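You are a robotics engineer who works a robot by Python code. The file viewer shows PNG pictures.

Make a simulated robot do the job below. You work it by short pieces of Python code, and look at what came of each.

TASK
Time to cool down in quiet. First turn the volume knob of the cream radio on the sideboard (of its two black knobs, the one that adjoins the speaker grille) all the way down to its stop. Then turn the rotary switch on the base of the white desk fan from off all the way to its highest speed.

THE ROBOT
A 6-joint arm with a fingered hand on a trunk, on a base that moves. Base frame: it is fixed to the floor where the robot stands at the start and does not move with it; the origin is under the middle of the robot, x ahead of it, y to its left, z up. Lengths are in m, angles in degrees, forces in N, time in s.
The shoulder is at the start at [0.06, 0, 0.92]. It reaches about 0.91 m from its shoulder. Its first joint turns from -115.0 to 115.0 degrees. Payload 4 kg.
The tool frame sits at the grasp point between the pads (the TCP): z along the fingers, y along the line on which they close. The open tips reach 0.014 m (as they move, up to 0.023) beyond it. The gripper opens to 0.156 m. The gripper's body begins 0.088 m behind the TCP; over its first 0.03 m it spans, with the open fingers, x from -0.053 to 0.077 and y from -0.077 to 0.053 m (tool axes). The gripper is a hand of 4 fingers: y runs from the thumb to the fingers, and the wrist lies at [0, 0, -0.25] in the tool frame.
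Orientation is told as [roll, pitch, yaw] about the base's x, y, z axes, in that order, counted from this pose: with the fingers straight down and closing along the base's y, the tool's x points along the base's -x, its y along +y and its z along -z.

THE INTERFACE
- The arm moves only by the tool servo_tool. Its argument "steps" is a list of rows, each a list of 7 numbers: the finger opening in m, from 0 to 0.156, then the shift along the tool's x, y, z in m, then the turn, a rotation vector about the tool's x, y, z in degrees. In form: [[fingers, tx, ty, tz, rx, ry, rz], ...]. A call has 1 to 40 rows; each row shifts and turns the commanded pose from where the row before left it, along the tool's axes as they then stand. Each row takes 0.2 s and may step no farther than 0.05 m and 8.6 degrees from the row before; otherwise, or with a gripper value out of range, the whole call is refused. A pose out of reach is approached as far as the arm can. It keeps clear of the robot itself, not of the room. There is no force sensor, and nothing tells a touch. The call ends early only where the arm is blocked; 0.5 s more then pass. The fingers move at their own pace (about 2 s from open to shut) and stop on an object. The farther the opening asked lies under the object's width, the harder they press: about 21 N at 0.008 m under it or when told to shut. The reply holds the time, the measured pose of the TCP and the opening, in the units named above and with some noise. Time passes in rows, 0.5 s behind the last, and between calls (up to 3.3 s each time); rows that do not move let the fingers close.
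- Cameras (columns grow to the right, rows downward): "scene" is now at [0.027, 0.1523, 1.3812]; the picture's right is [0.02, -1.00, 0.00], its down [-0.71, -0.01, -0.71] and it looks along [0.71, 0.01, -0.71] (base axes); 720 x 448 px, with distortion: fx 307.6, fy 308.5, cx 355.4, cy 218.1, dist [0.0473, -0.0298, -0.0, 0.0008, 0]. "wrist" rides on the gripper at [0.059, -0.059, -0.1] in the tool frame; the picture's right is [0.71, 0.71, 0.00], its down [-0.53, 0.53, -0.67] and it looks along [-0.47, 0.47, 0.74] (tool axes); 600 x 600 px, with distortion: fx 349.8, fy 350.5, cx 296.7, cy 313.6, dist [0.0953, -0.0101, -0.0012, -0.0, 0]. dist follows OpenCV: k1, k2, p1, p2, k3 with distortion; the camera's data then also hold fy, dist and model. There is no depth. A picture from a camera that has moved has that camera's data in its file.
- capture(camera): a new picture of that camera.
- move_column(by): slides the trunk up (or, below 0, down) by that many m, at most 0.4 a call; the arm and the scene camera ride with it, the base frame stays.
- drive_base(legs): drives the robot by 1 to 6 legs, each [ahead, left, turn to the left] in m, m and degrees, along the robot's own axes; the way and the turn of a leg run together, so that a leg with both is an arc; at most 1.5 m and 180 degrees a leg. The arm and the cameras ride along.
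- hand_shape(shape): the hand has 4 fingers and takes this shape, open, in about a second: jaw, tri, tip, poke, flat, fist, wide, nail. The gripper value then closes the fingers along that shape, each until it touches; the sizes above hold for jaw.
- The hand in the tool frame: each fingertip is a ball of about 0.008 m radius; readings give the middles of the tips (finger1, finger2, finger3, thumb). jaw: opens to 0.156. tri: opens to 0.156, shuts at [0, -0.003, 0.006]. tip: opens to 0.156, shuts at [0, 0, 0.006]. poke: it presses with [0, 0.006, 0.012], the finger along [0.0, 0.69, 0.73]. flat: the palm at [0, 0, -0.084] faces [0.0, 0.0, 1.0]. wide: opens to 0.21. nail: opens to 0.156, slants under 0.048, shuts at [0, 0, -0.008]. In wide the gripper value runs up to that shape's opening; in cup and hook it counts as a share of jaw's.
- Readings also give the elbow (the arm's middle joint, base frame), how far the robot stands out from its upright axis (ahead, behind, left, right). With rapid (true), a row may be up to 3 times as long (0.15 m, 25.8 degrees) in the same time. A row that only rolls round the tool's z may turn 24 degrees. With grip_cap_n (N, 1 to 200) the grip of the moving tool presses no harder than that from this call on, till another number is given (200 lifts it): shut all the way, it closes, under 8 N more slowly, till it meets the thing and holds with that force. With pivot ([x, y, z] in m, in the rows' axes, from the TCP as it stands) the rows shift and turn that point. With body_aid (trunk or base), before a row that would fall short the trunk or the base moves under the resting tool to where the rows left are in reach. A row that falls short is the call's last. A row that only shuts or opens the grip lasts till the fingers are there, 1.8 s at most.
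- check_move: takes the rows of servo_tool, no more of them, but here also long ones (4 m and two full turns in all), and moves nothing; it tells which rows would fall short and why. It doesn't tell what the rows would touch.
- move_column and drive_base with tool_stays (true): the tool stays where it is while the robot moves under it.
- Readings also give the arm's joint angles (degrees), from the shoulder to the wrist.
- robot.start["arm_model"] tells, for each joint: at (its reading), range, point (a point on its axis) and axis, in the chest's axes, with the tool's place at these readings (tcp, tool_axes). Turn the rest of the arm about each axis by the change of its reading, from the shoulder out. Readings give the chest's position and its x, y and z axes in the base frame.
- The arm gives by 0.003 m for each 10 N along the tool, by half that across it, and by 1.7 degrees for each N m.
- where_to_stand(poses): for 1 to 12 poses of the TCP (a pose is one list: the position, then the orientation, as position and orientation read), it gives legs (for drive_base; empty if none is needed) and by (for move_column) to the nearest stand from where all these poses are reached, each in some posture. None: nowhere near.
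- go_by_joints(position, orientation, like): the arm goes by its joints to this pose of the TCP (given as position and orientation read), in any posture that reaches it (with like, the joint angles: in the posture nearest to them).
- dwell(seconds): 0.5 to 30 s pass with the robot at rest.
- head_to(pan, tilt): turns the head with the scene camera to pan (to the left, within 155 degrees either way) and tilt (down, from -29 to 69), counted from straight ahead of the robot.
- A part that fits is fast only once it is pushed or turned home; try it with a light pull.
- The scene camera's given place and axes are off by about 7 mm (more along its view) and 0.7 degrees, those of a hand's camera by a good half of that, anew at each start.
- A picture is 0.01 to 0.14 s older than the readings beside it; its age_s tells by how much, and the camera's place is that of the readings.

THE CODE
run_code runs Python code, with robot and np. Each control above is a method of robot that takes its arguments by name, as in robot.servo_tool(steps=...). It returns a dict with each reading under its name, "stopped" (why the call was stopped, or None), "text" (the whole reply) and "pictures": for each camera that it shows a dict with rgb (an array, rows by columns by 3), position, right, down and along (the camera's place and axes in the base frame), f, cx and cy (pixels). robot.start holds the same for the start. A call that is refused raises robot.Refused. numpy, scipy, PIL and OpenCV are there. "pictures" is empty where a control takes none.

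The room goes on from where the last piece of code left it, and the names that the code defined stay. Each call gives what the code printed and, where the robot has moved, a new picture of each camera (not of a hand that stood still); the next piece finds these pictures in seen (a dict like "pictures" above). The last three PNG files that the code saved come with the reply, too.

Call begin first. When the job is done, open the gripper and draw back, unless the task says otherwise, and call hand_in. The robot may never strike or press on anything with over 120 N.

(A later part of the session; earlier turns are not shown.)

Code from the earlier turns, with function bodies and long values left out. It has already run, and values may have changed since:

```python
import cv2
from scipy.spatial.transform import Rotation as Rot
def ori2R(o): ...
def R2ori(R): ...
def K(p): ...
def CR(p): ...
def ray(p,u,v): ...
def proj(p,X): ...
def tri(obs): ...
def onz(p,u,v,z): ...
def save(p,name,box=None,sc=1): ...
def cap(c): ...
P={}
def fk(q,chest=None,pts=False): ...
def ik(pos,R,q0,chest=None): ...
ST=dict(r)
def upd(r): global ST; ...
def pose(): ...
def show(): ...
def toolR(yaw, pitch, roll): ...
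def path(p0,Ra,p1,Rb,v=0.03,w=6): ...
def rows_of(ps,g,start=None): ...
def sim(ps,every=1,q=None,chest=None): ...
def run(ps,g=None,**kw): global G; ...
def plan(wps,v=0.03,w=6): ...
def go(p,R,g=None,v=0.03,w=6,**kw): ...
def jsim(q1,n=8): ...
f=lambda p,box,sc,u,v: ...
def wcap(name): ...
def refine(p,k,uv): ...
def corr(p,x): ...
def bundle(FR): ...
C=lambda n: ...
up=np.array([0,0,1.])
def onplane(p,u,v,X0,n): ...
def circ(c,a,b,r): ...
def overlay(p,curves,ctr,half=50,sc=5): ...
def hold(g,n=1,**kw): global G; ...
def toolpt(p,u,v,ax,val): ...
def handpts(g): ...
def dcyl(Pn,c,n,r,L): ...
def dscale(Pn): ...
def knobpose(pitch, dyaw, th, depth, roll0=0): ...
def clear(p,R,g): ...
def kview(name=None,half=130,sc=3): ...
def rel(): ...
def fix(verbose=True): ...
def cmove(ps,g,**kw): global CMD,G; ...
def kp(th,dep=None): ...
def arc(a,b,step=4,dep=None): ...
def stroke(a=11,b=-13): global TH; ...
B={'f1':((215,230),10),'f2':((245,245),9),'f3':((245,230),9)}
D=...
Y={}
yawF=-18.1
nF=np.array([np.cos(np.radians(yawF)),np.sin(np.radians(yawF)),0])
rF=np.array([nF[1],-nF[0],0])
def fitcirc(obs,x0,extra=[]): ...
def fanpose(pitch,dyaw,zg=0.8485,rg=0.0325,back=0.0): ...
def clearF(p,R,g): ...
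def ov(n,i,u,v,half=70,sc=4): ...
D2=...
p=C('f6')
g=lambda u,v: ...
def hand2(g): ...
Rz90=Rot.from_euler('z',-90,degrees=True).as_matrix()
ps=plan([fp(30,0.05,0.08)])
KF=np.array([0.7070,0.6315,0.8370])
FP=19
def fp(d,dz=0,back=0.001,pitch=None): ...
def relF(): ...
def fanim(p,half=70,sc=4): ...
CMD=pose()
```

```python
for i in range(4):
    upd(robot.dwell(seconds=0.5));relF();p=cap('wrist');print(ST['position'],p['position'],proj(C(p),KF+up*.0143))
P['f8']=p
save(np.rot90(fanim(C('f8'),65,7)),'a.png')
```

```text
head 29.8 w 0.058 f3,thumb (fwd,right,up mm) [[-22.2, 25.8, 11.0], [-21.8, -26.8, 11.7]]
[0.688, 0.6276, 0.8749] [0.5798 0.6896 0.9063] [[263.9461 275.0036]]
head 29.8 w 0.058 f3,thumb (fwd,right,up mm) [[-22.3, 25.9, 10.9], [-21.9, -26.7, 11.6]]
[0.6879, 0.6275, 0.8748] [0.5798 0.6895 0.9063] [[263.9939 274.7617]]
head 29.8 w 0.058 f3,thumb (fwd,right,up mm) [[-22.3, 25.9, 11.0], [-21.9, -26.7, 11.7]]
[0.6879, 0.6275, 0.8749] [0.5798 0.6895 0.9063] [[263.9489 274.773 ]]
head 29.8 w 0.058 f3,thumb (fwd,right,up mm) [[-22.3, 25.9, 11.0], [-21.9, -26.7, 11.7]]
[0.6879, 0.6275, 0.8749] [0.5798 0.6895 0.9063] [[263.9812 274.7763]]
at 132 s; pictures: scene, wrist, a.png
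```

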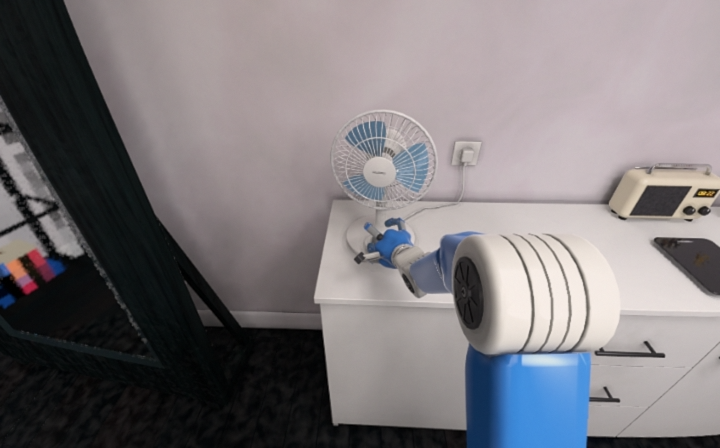

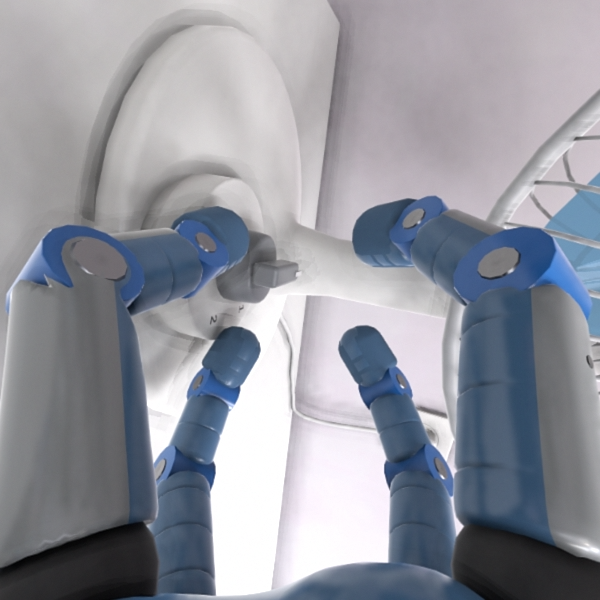

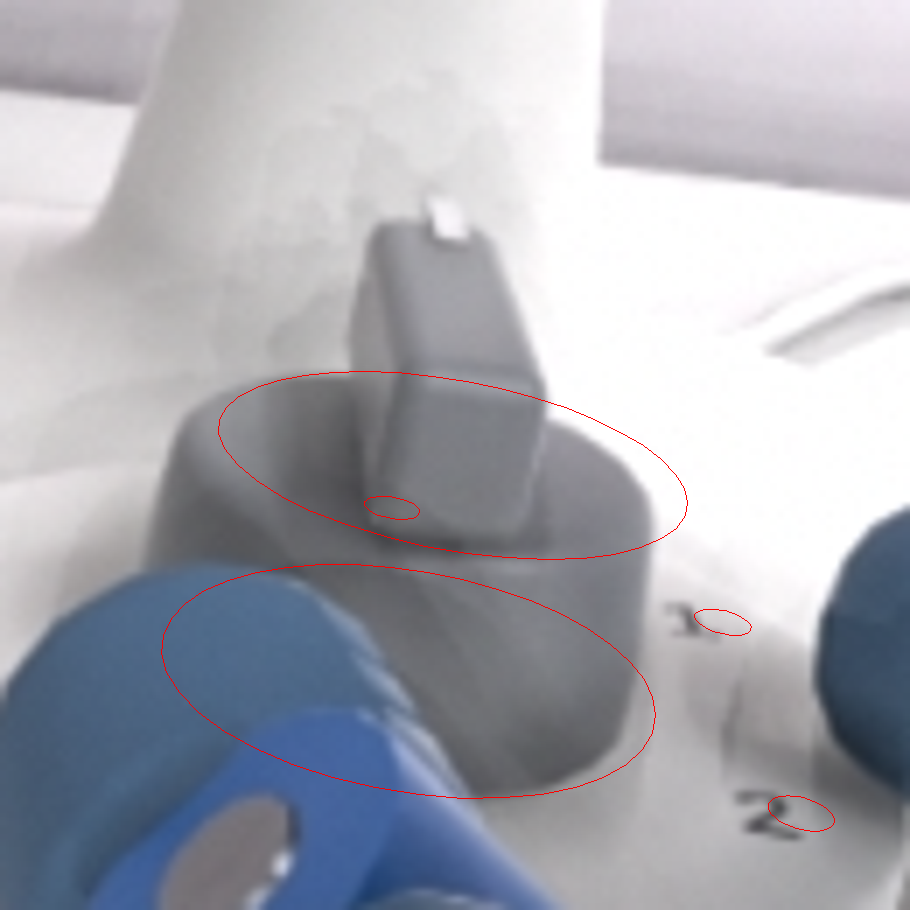

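```python
hd=np.radians(yawF+30);hF=np.array([np.cos(hd),np.sin(hd),0]);lF=np.array([-hF[1],hF[0],0])
KF=KF+hF*0.0011+lF*0.0012
cmove([fp(30,dz,b) for dz,b in[(0.0035,0.016),(0.003,0.011),(0.003,0.006),(0.003,0.001)]],0.058);relF();wcap('f9')
def tipsim(p):
    im=fanim(p,90,5);tp,tR=pose();c=proj(p,KF+up*.015)[0].astype(int)-90
    for t in ST['fingertips']:
        Xw=tp+tR@np.array(t);uv=(proj(p,Xw)[0]-c+.5)*5;rr=0.008/np.linalg.norm(Xw-p['position'])*350*5
        cv2.circle(im,tuple(uv.round().astype(int)),int(round(rr)),(0,255,0),1)
    return np.ascontiguousarray(np.rot90(im))
save(tipsim(C('f9')),'a.png')
```

```text
head 29.8 w 0.058 f3,thumb (fwd,right,up mm) [[-0.8, 27.2, 9.4], [-0.4, -25.4, 10.1]]
at 133 s; pictures: scene, wrist, a.png
```

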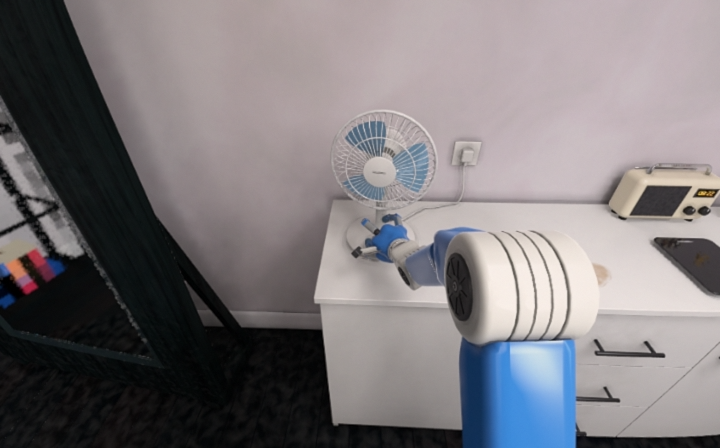

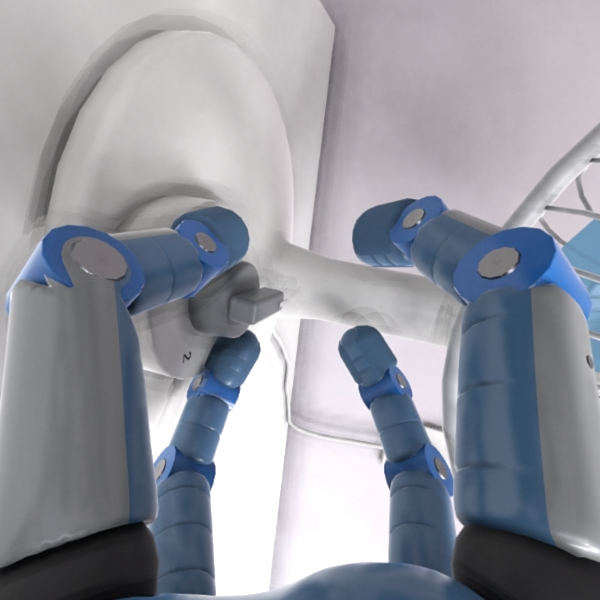

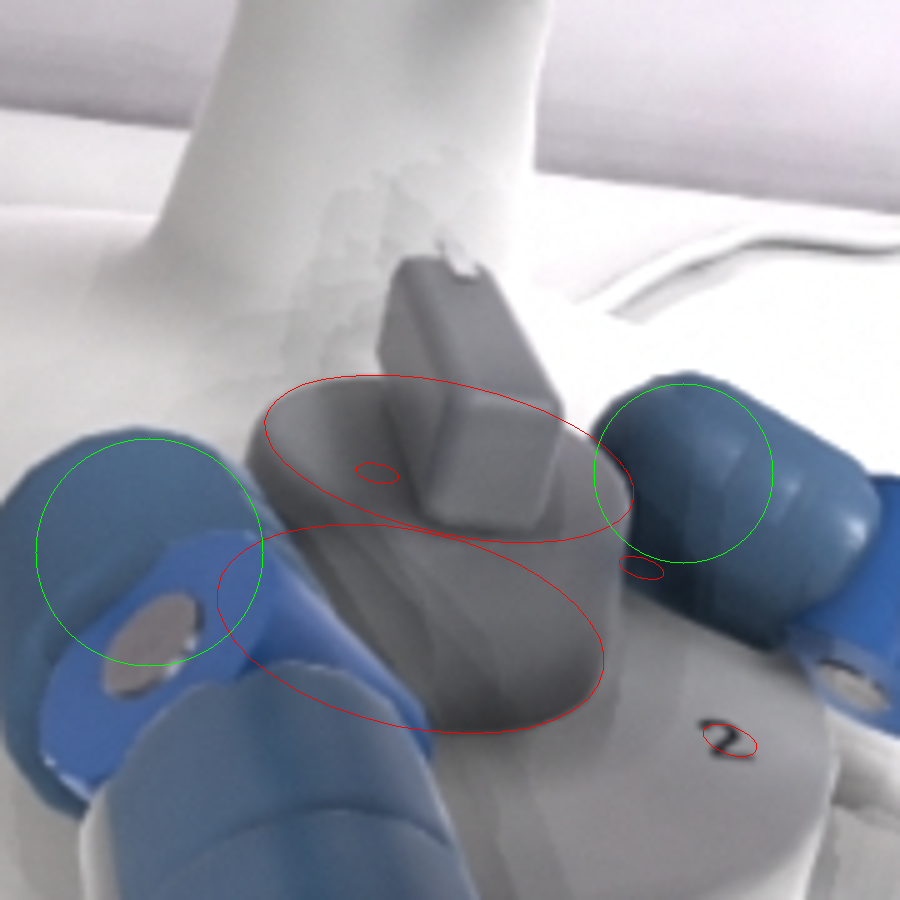

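```python
KF=KF+lF*0.0006
CMD=(CMD[0]-lF*0.0005,CMD[1])
cmove([fp(30,0.0015)],0.052,grip_cap_n=10);relF()
cmove([fp(30,0.0)],0.043);hold(0.043,2);relF();print(ST['fingertips']);wcap('f10')
save(tipsim(C('f10')),'a.png')
```

```text
head 29.8 w 0.0542 f3,thumb (fwd,right,up mm) [[-1.8, 25.3, 9.8], [-2.3, -23.9, 9.9]]
head 29.9 w 0.0434 f3,thumb (fwd,right,up mm) [[-0.7, 20.6, 15.5], [-2.0, -21.0, 12.5]]
[[0.0251, 0.0005, 0.0043], [0.0, 0.0242, 0.0049], [-0.0275, 0.0017, 0.0051], [-0.0006, -0.0301, 0.0049]]
at 136 s; pictures: scene, wrist, a.png
```

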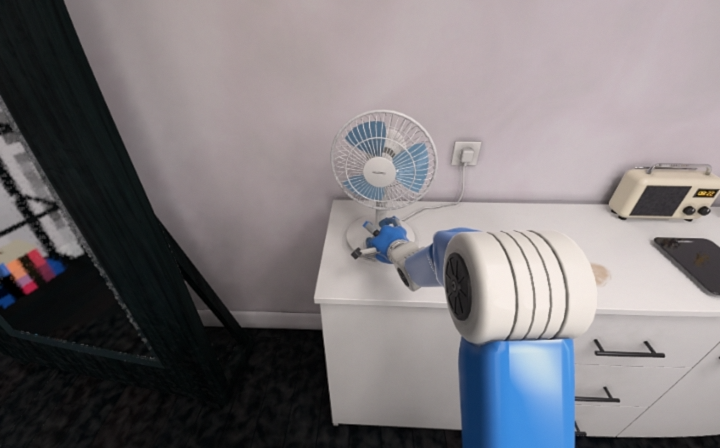

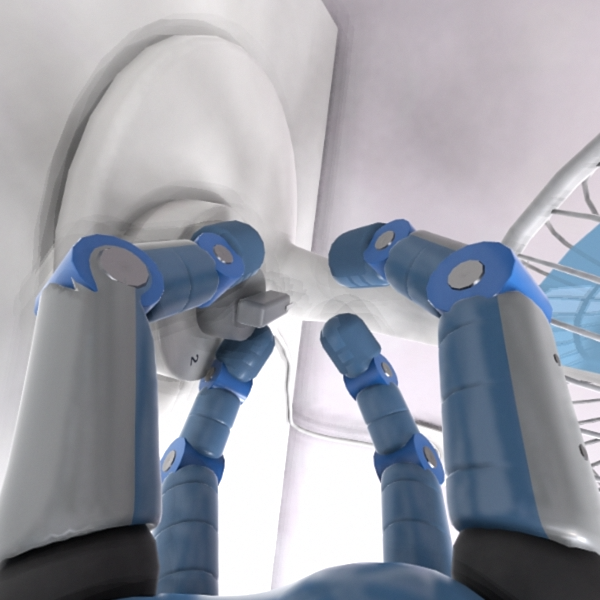

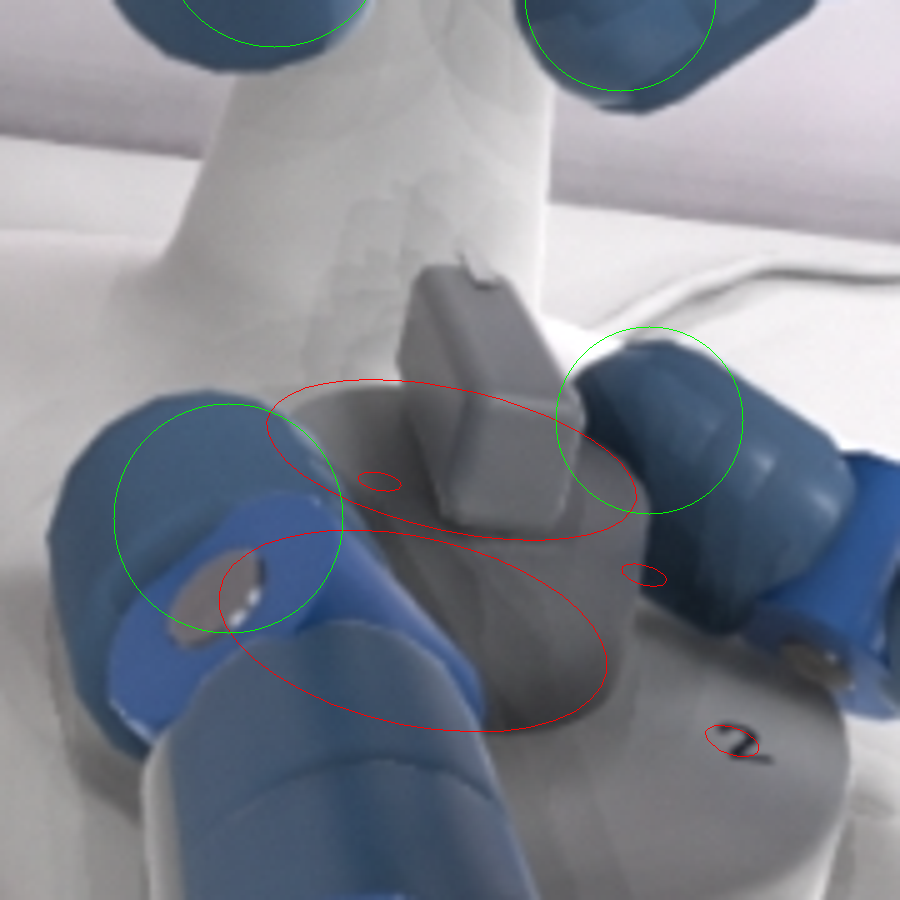

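```python
DZ=-0.0015
def farc(a,b,step=2.5,dz=None):
    n=int(np.ceil(abs(b-a)/step));return [fp(t,DZ if dz is None else dz) for t in np.linspace(a,b,n+1)[1:]]
cmove([fp(30,DZ)]+farc(30,10),0.043);relF();print(ST['fingertips']);wcap('f11');show()
save(tipsim(C('f11')),'a.png')
```

```text
head 9.8 w 0.0434 f3,thumb (fwd,right,up mm) [[1.6, 22.2, 14.2], [2.1, -20.3, 10.7]]
[[0.026, -0.0003, 0.0042], [0.0003, 0.0252, 0.0053], [-0.0283, 0.0031, 0.0052], [-0.0004, -0.0291, 0.0068]]
{'time_s': 137.9, 'position': [0.7102, 0.6332, 0.8697], 'orientation': [64.0, 41.8, -116.3], 'width': 0.0434, 'joint angles': [-8.8, 24.5, 0.0, 114.1, 30.9, -32.6, 23.9], 'chest position': [0.0003, 0.6017, 0.9213], 'robot x, y, heading': [-0.0037, 0.6051, 0.3]}
at 138 s; pictures: scene, wrist, a.png
```

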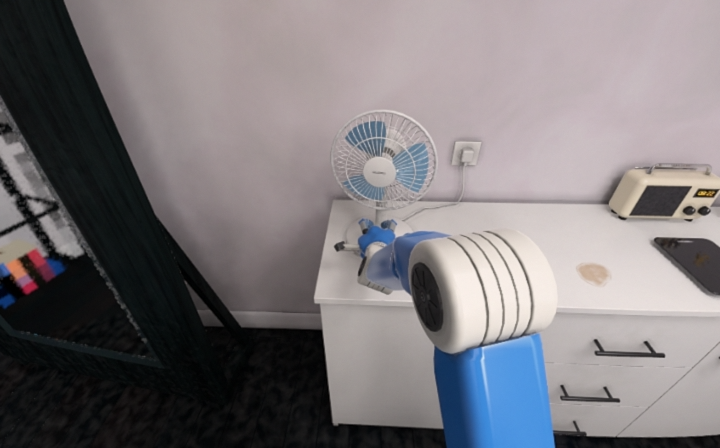

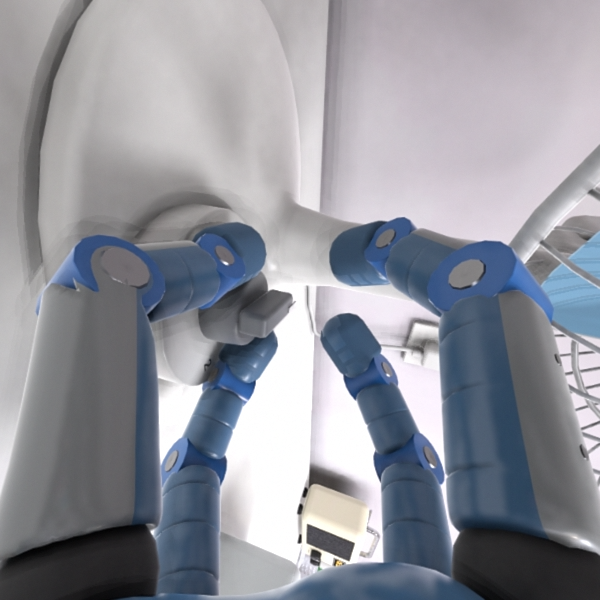

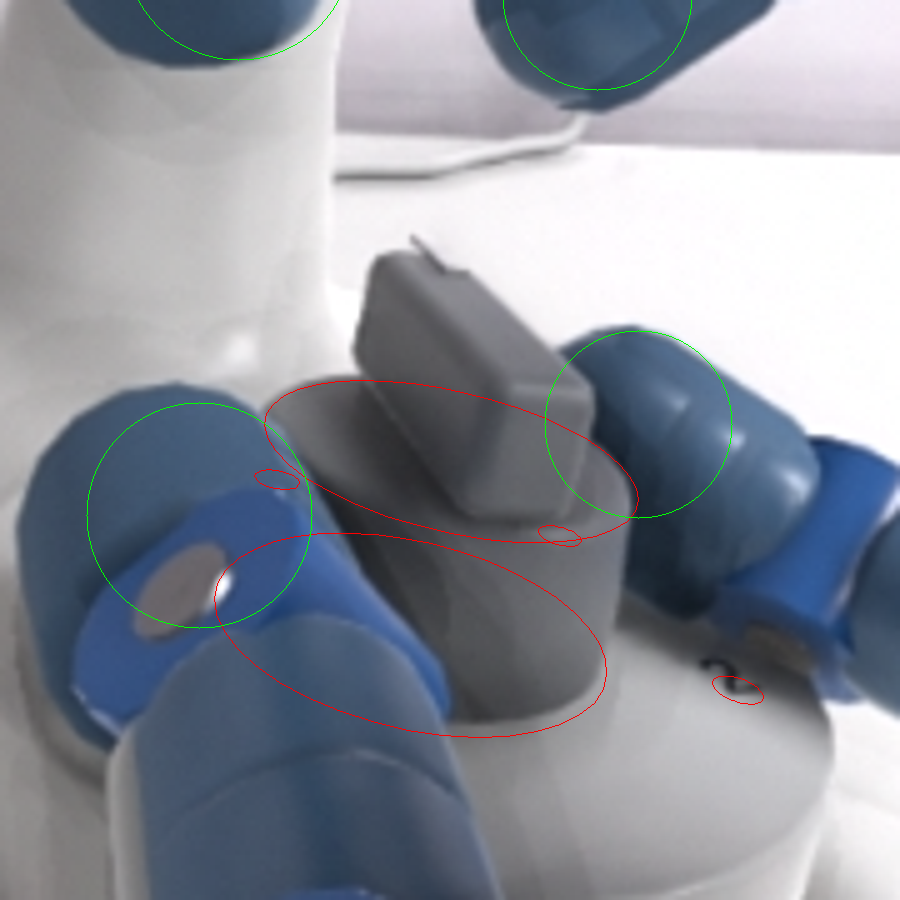

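```python
def ridge_fit(p,verbose=True):
    # silhouette/edge fit of the ridge's angle is done by eye: draw candidates
    pass
def ridge_curves(a,K0=None):
    K0=KF if K0 is None else K0
    e=nF*np.cos(np.radians(a))+rF*np.sin(np.radians(a));s=np.cross(e,up)
    top=[K0+up*.026+e*i*.0142+s*j*.0038 for i,j in[(1,1),(1,-1),(-1,-1),(-1,1),(1,1)]]
    return [np.array(top)]+[np.array([t,t-up*.0115]) for t in top[:4]]
def ridgeim(p,a,half=60,sc=5): return np.ascontiguousarray(np.rot90(overlay(p,ridge_curves(a)+[circ(KF+up*.0143,rF,nF,.0143)],KF+up*.018,half,sc)))
cmove(farc(10,-5),0.043);relF();print(ST['fingertips']);wcap('f12');show()
save(np.vstack([np.hstack([ridgeim(C('f10'),0),ridgeim(C('f11'),8)]),np.hstack([ridgeim(C('f12'),10),ridgeim(C('f12'),25)])]),'a.png')
```

```text
head -5.1 w 0.0421 f3,thumb (fwd,right,up mm) [[1.0, 22.8, 13.6], [1.2, -20.2, 10.7]]
[[0.0287, 0.0003, 0.0051], [-0.0002, 0.0274, 0.0056], [-0.029, 0.0031, 0.0057], [-0.0004, -0.0291, 0.0068]]
{'time_s': 139.6, 'position': [0.7092, 0.6328, 0.8697], 'orientation': [63.9, 41.7, -131.3], 'width': 0.0421, 'joint angles': [-16.0, 28.4, 0.0, 107.6, 63.4, -42.0, 3.7], 'chest position': [0.0003, 0.6014, 0.9213], 'robot x, y, heading': [-0.0037, 0.6051, 0.3]}
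at 140 s; pictures: scene, wrist, a.png
```

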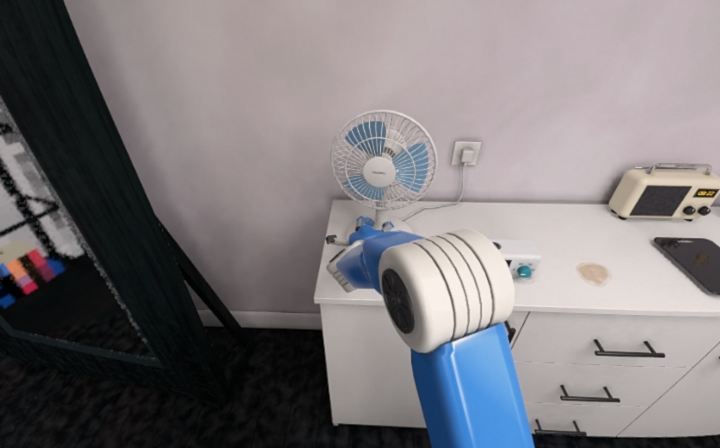

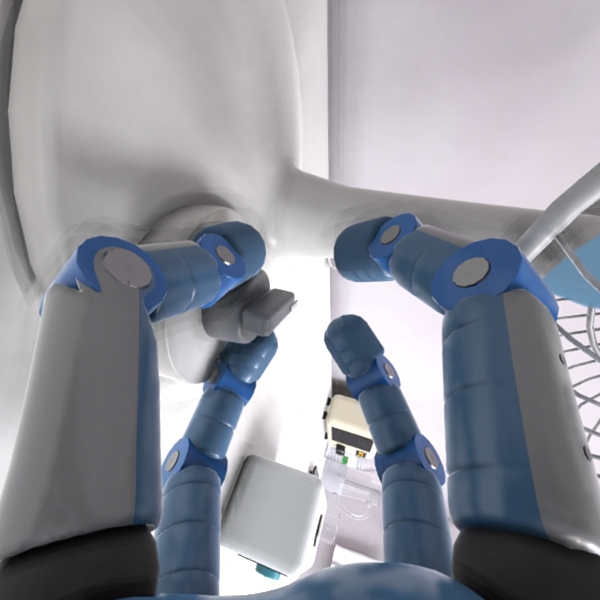

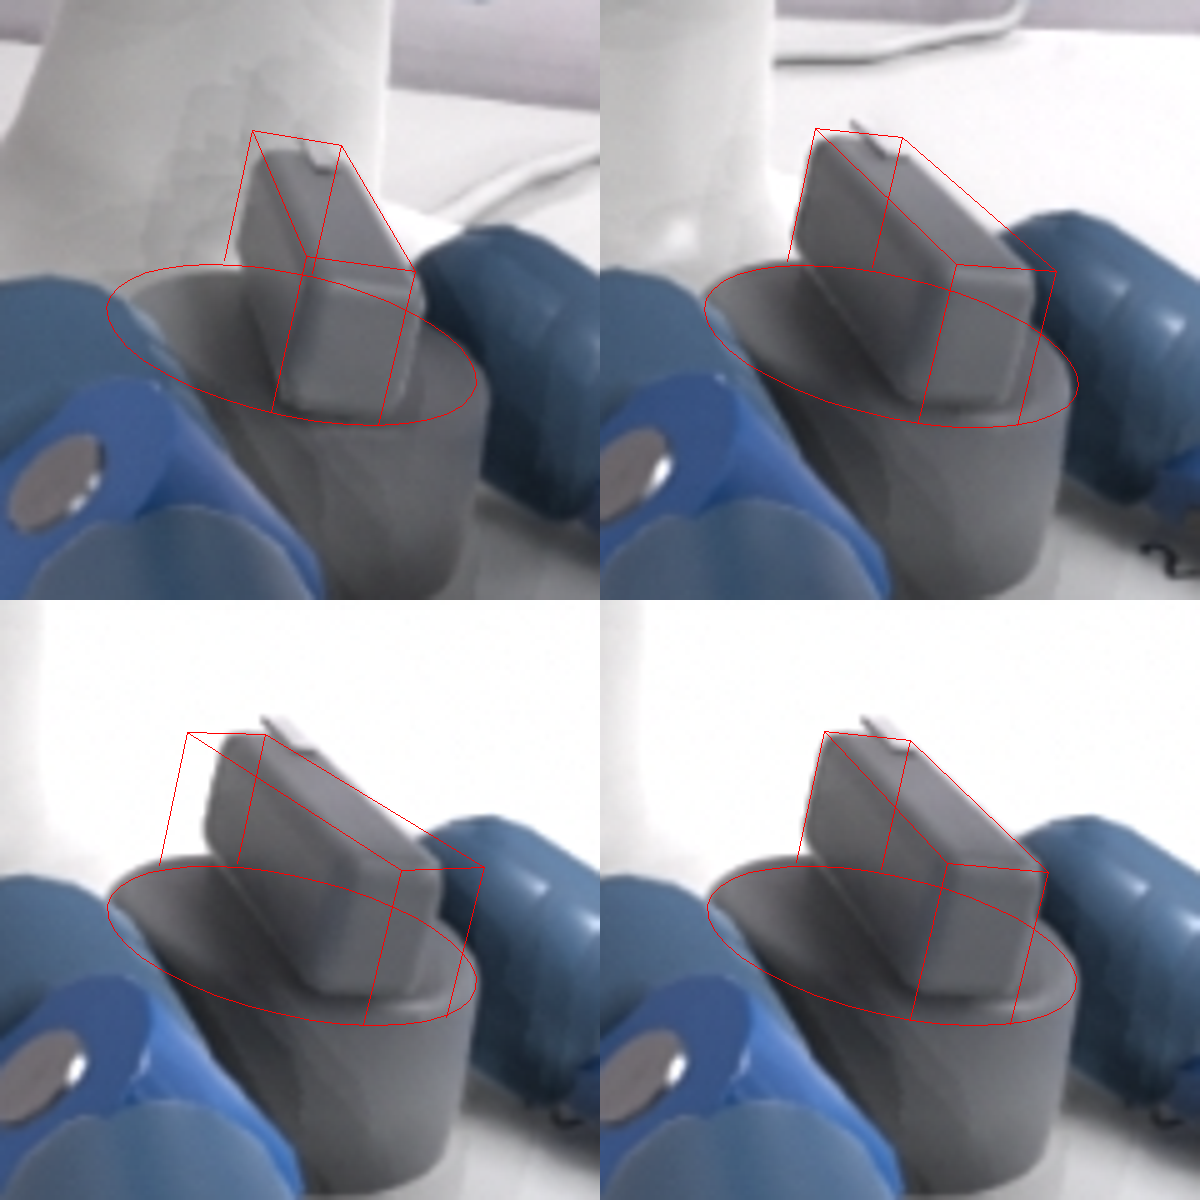

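```python
cmove(farc(-5,-30),0.043);relF();print(ST['fingertips']);wcap('f13');show()
save(np.hstack([ridgeim(C('f13'),50),ridgeim(C('f13'),60)]),'a.png')
```

```text
head -30.1 w 0.0432 f3,thumb (fwd,right,up mm) [[1.1, 23.7, 13.5], [-0.4, -20.8, 9.3]]
[[0.0287, 0.0002, 0.0063], [-0.0002, 0.0274, 0.0056], [-0.0287, 0.0042, 0.0059], [-0.0002, -0.0303, 0.0058]]
{'time_s': 142.1, 'position': [0.7083, 0.6323, 0.8687], 'orientation': [63.7, 41.6, -156.4], 'width': 0.0432, 'joint angles': [-22.8, 41.1, 0.0, 85.8, 95.2, -63.8, -12.8], 'chest position': [0.0001, 0.6015, 0.9213], 'robot x, y, heading': [-0.0037, 0.6051, 0.3]}
at 143 s; pictures: scene, wrist, a.png
```

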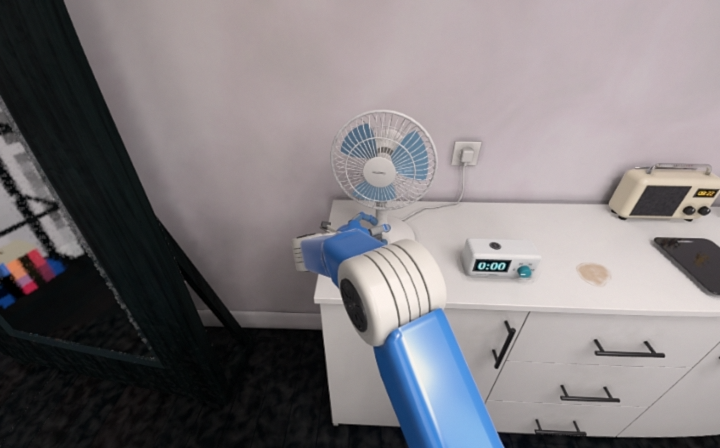

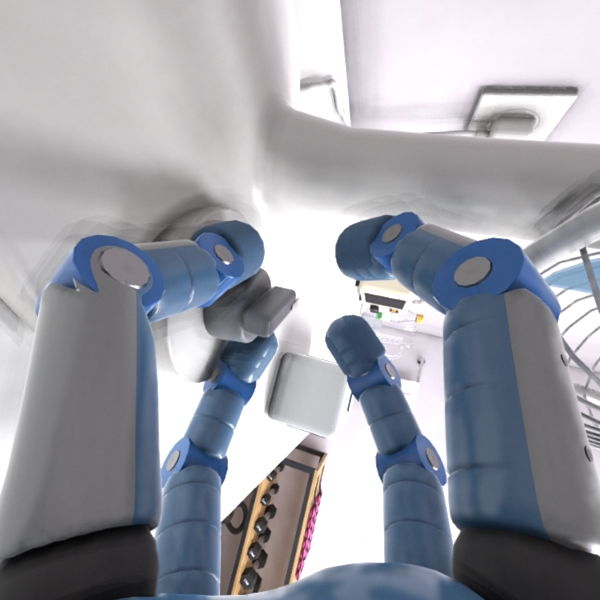

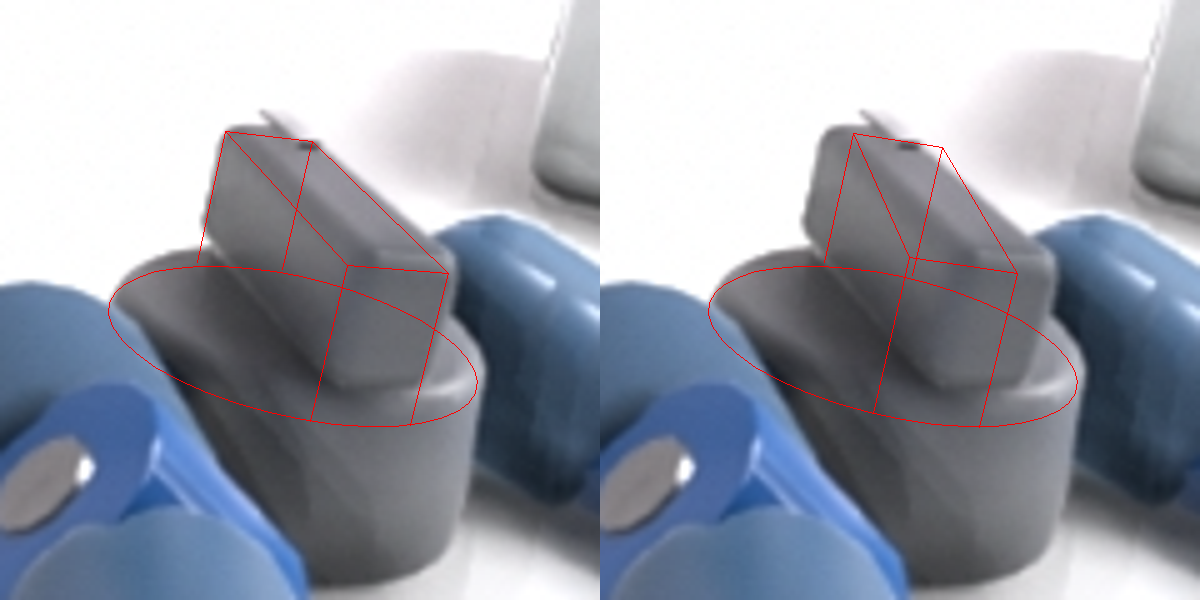

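```python
cmove([fp(-30,0.0005)],0.050)
cmove([fp(-30,0.003)],0.058);hold(0.058,1);relF();wcap('f14')
cmove(farc(-30,30,5,0.003),0.058);relF();wcap('f15');show()
save(np.hstack([ridgeim(C('f14'),60),ridgeim(C('f15'),60)]),'a.png')
save(tipsim(C('f15')),'b.png')
```

```text
head -30.1 w 0.0588 f3,thumb (fwd,right,up mm) [[-1.8, 26.9, 9.5], [-1.9, -26.4, 9.4]]
head 29.9 w 0.0588 f3,thumb (fwd,right,up mm) [[-0.7, 27.6, 9.6], [-0.2, -26.5, 8.7]]
{'time_s': 152.3, 'position': [0.7098, 0.634, 0.8722], 'orientation': [63.8, 42.1, -96.5], 'width': 0.0588, 'joint angles': [2.4, 23.6, 0.0, 114.5, -26.8, -31.2, 63.9], 'chest position': [0.0004, 0.6019, 0.9213], 'robot x, y, heading': [-0.0037, 0.6051, 0.3]}
at 154 s; pictures: scene, wrist, a.png, b.png
```

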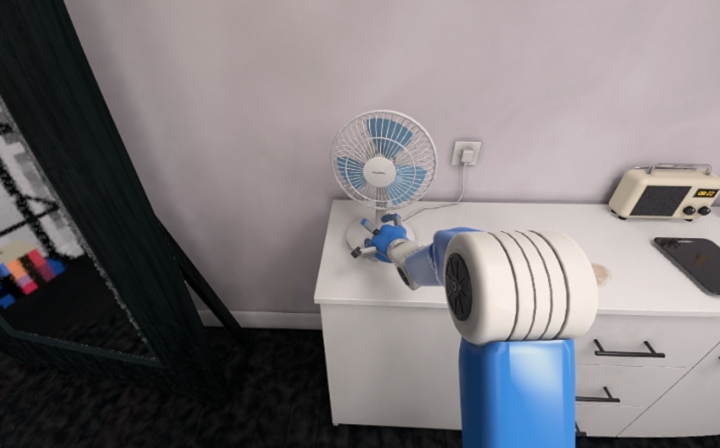

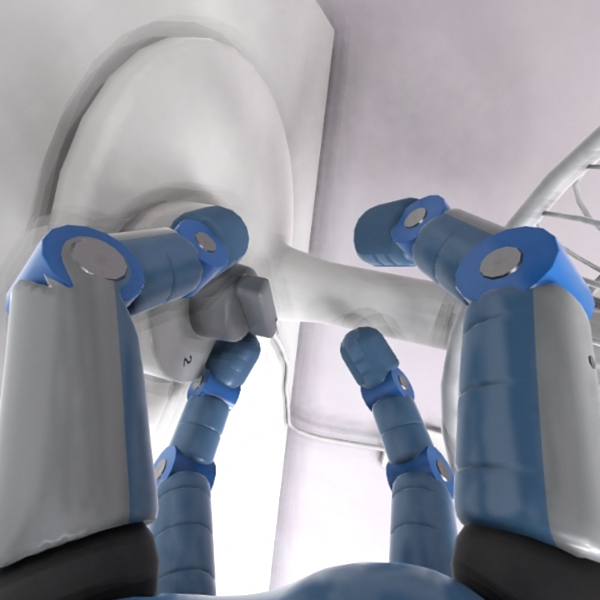

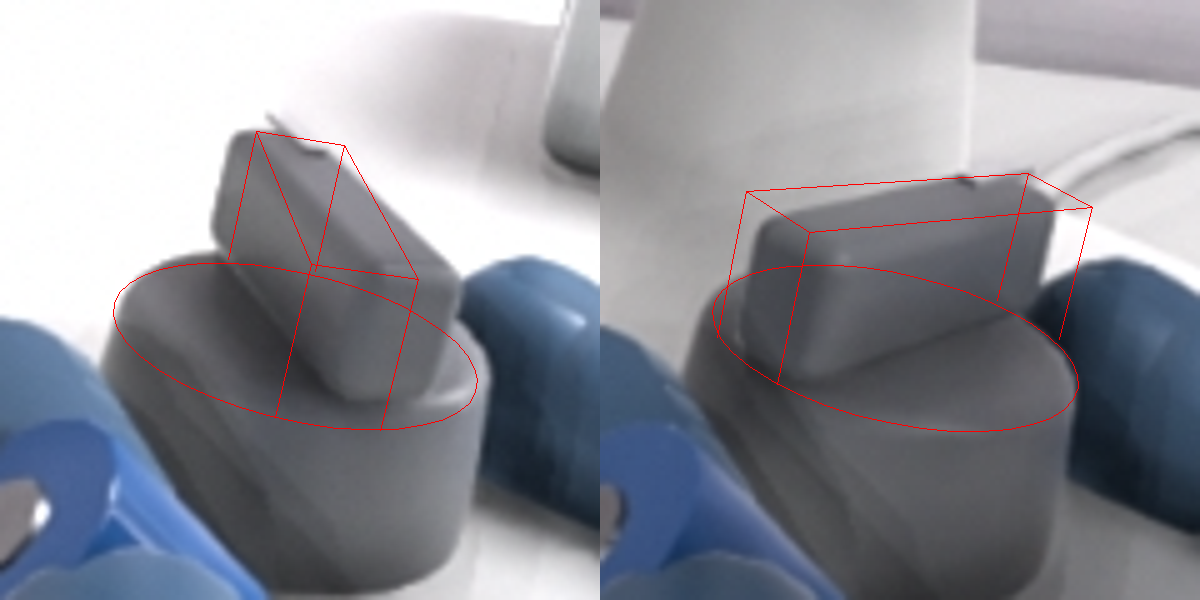

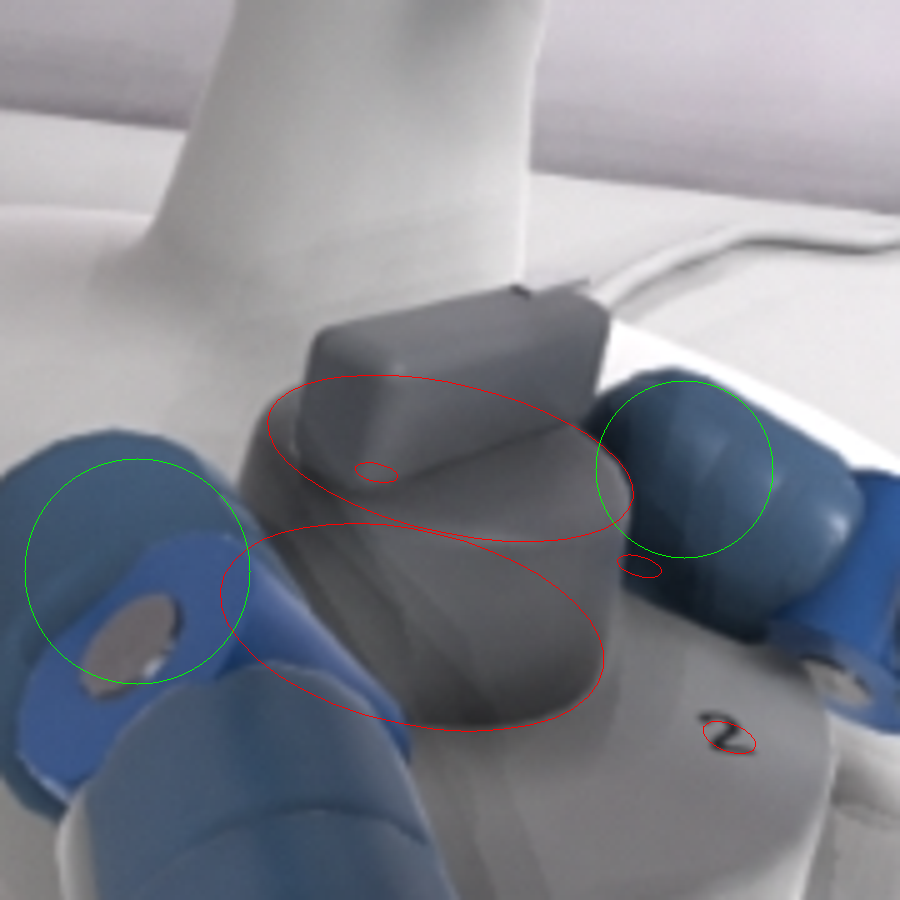

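```python
cmove([fp(30,0.001)],0.052)
cmove([fp(30,-0.001)],0.043);hold(0.043,2);relF()
cmove([fp(30,DZ)]+farc(30,0),0.043);relF();wcap('f16')
cmove(farc(0,-30),0.043);relF();wcap('f17');show()
save(np.vstack([np.hstack([ridgeim(C('f16'),65),ridgeim(C('f16'),75)]),np.hstack([ridgeim(C('f17'),95),ridgeim(C('f17'),105)])]),'a.png')
```

```text
head 29.9 w 0.044 f3,thumb (fwd,right,up mm) [[1.4, 23.2, 12.1], [0.1, -18.6, 10.0]]
head -0.2 w 0.0409 f3,thumb (fwd,right,up mm) [[1.6, 21.2, 13.5], [-0.2, -20.6, 8.9]]
head -30.3 w 0.0432 f3,thumb (fwd,right,up mm) [[-0.2, 23.0, 14.4], [-0.1, -20.7, 12.8]]
{'time_s': 167.2, 'position': [0.7083, 0.6327, 0.8713], 'orientation': [64.2, 41.4, -156.1], 'width': 0.0432, 'joint angles': [-22.9, 41.1, 0.0, 85.6, 95.1, -63.9, -13.3], 'chest position': [-0.0021, 0.603, 0.9208], 'robot x, y, heading': [-0.0037, 0.6051, 0.3]}
at 168 s; pictures: scene, wrist, a.png
```

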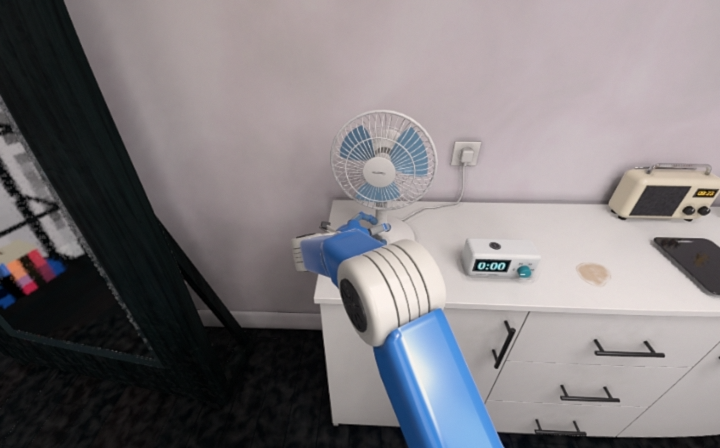

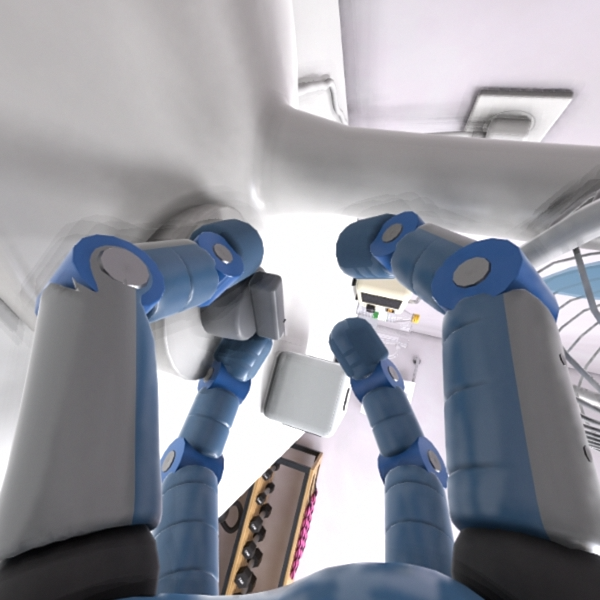

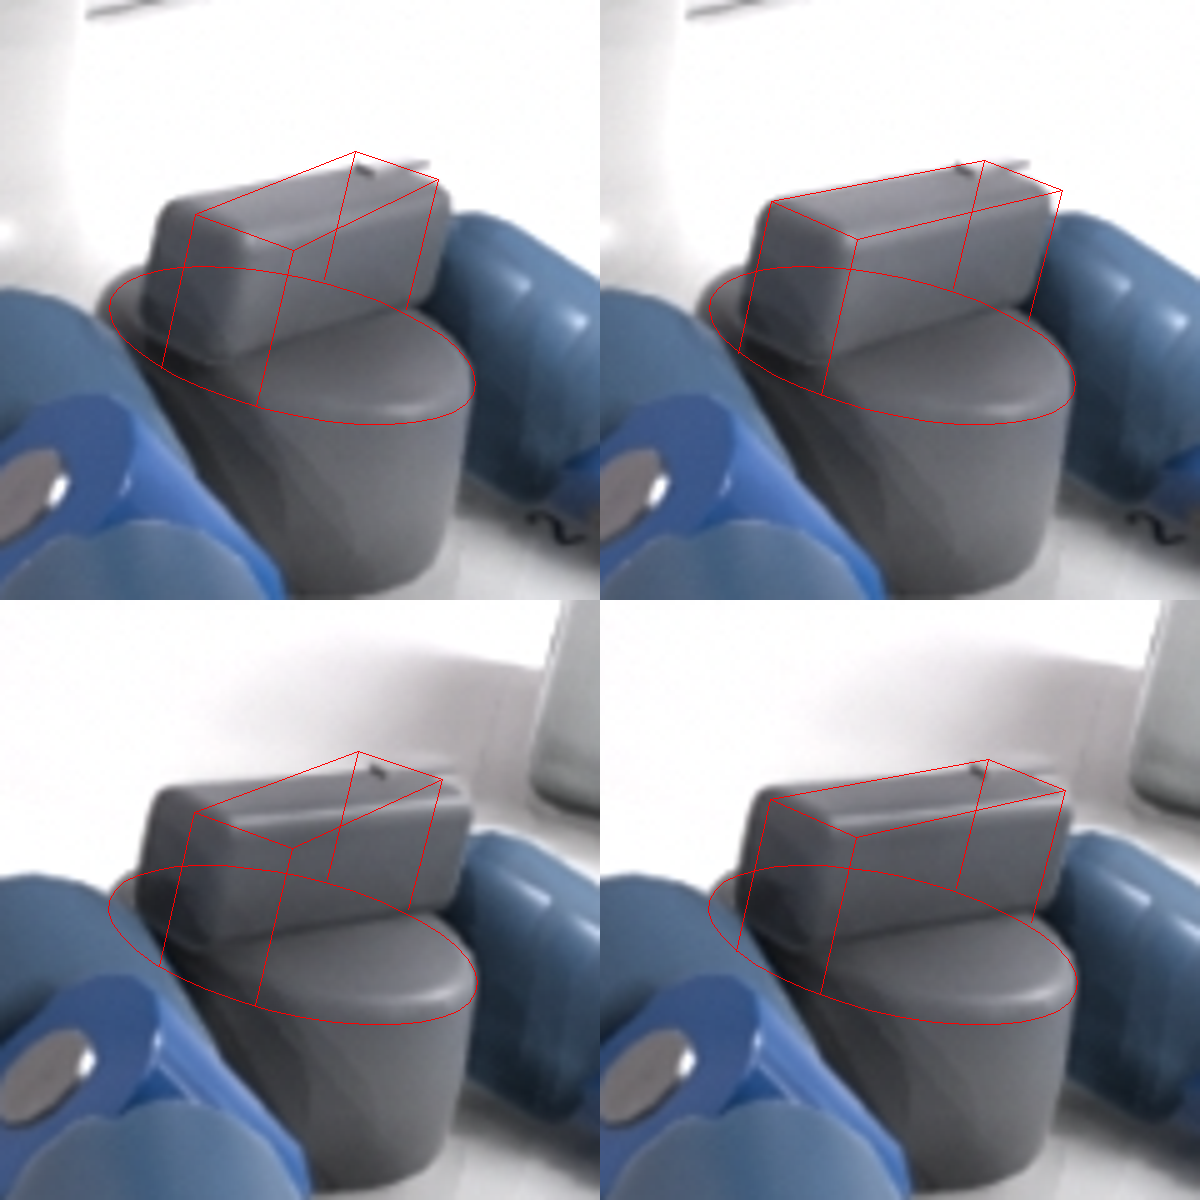

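```python
cmove([fp(-30,0.0005)],0.050)
cmove([fp(-30,0.003)],0.058);hold(0.058,1)
cmove(farc(-30,20,5,0.003),0.058);relF();wcap('f18')
cmove([fp(20,0.001)],0.052)
cmove([fp(20,DZ)],0.043);hold(0.043,2);relF();wcap('f19')
cmove(farc(20,8,2),0.043);relF();wcap('f20')
cmove(farc(8,0,2),0.043);relF();wcap('f21')
save(np.vstack([np.hstack([ridgeim(C('f18'),120),ridgeim(C('f19'),120)]),np.hstack([ridgeim(C('f20'),120),ridgeim(C('f21'),120)])]),'a.png')
```

```text
head 19.6 w 0.0578 f3,thumb (fwd,right,up mm) [[-1.9, 25.4, 9.6], [-2.8, -27.0, 8.8]]
head 19.7 w 0.0461 f3,thumb (fwd,right,up mm) [[-0.1, 21.7, 13.3], [0.3, -22.1, 10.2]]
head 7.7 w 0.0413 f3,thumb (fwd,right,up mm) [[2.0, 21.1, 13.6], [0.4, -21.5, 9.5]]
head -0.0 w 0.0418 f3,thumb (fwd,right,up mm) [[1.4, 21.3, 13.5], [-0.2, -21.4, 9.5]]
at 189 s; pictures: scene, wrist, a.png
```

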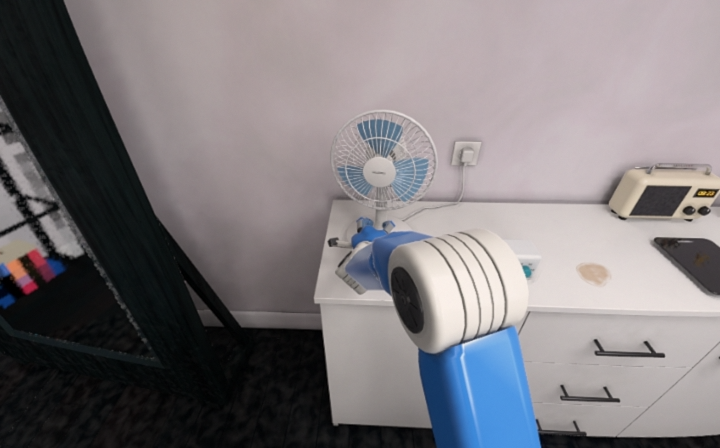

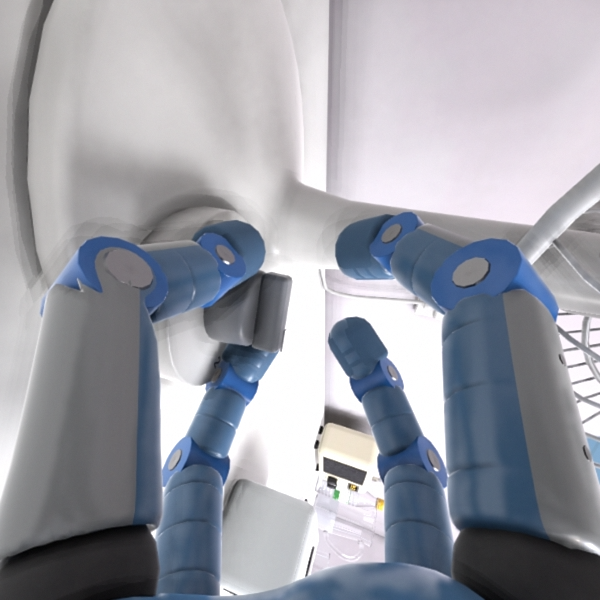

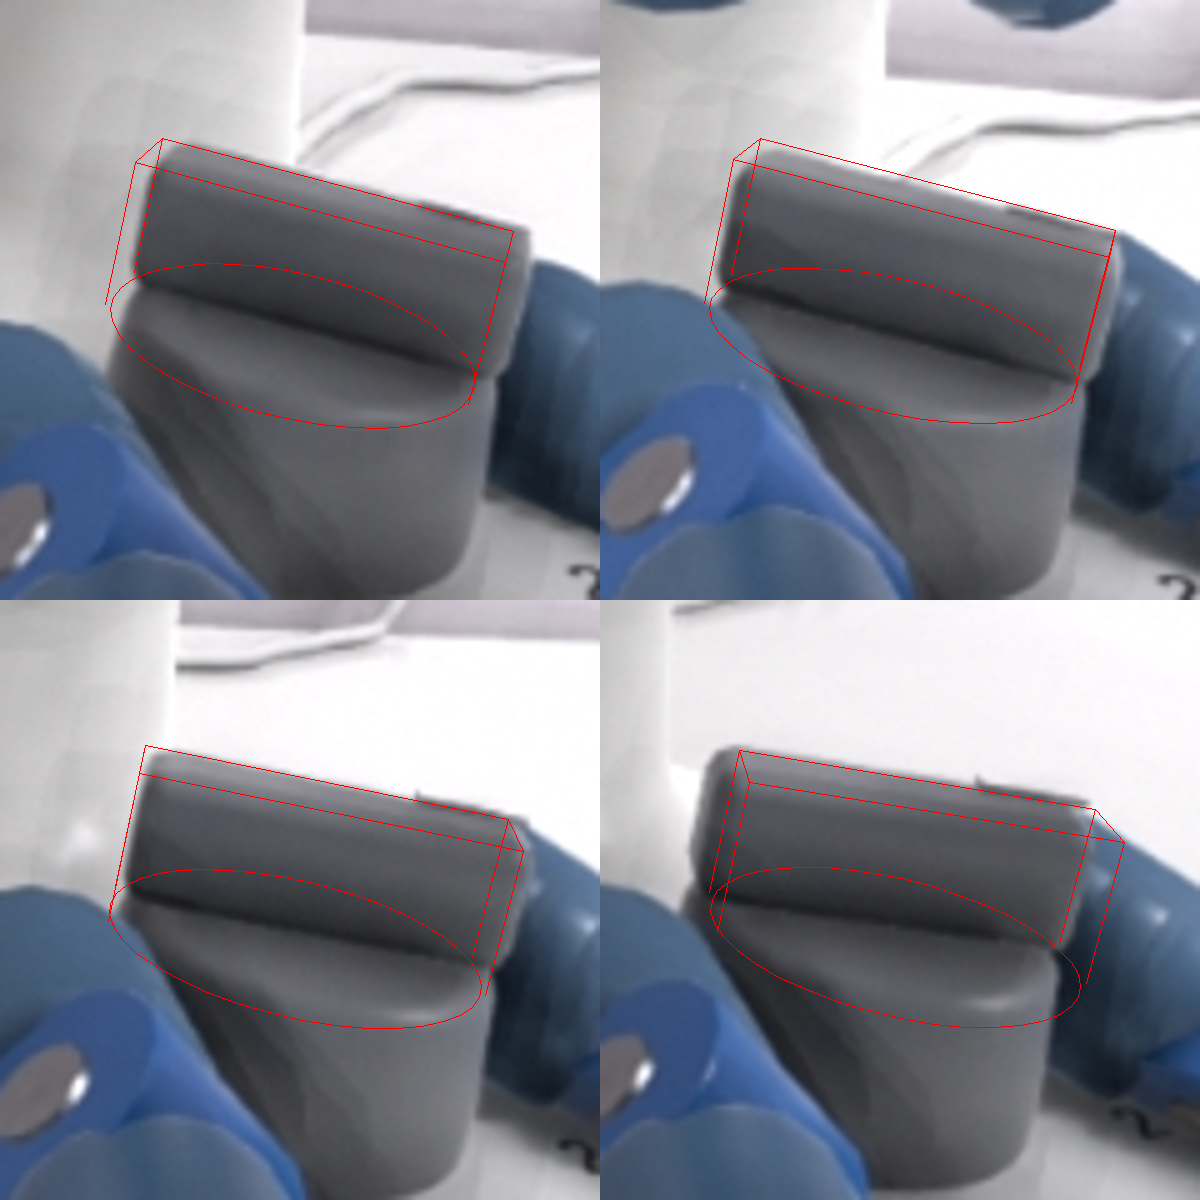

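```python
cmove([fp(0,0.0005)],0.050)
cmove([fp(0,0.003)],0.060);hold(0.060,1)
cmove([fp(0,dz,b) for dz,b in[(0.003,0.006),(0.0035,0.013),(0.005,0.022),(0.008,0.034),(0.015,0.05),(0.03,0.07),(0.05,0.085)]],0.060)
go((0.635,0.655,0.93),toolR(-18,15,0));
go((0.64,0.655,0.905),toolR(-18,12,0));wcap('f22')
save(np.hstack([overlay(C('f5'),[],KF+up*.01,70,5),overlay(C('f22'),ridge_curves(120)[:1],KF+up*.01,70,5)]),'a.png')
```

```text
{'time_s': 200.2, 'position': [0.6364, 0.6547, 0.9326], 'orientation': [-69.3, 42.8, 86.5], 'width': 0.0584, 'joint angles': [-19.9, 11.1, 0.0, 124.0, 58.7, -43.8, 96.7], 'chest position': [-0.0004, 0.6032, 0.9225], 'robot x, y, heading': [-0.0037, 0.6051, 0.3]}
{'time_s': 202.0, 'position': [0.6399, 0.6542, 0.9033], 'orientation': [-73.5, 43.6, 83.7], 'width': 0.0584, 'joint angles': [-20.2, 16.8, 0.0, 124.9, 51.6, -50.4, 105.4], 'chest position': [0.0, 0.6032, 0.9225], 'robot x, y, heading': [-0.0037, 0.6051, 0.3]}
at 203 s; pictures: scene, wrist, a.png
```

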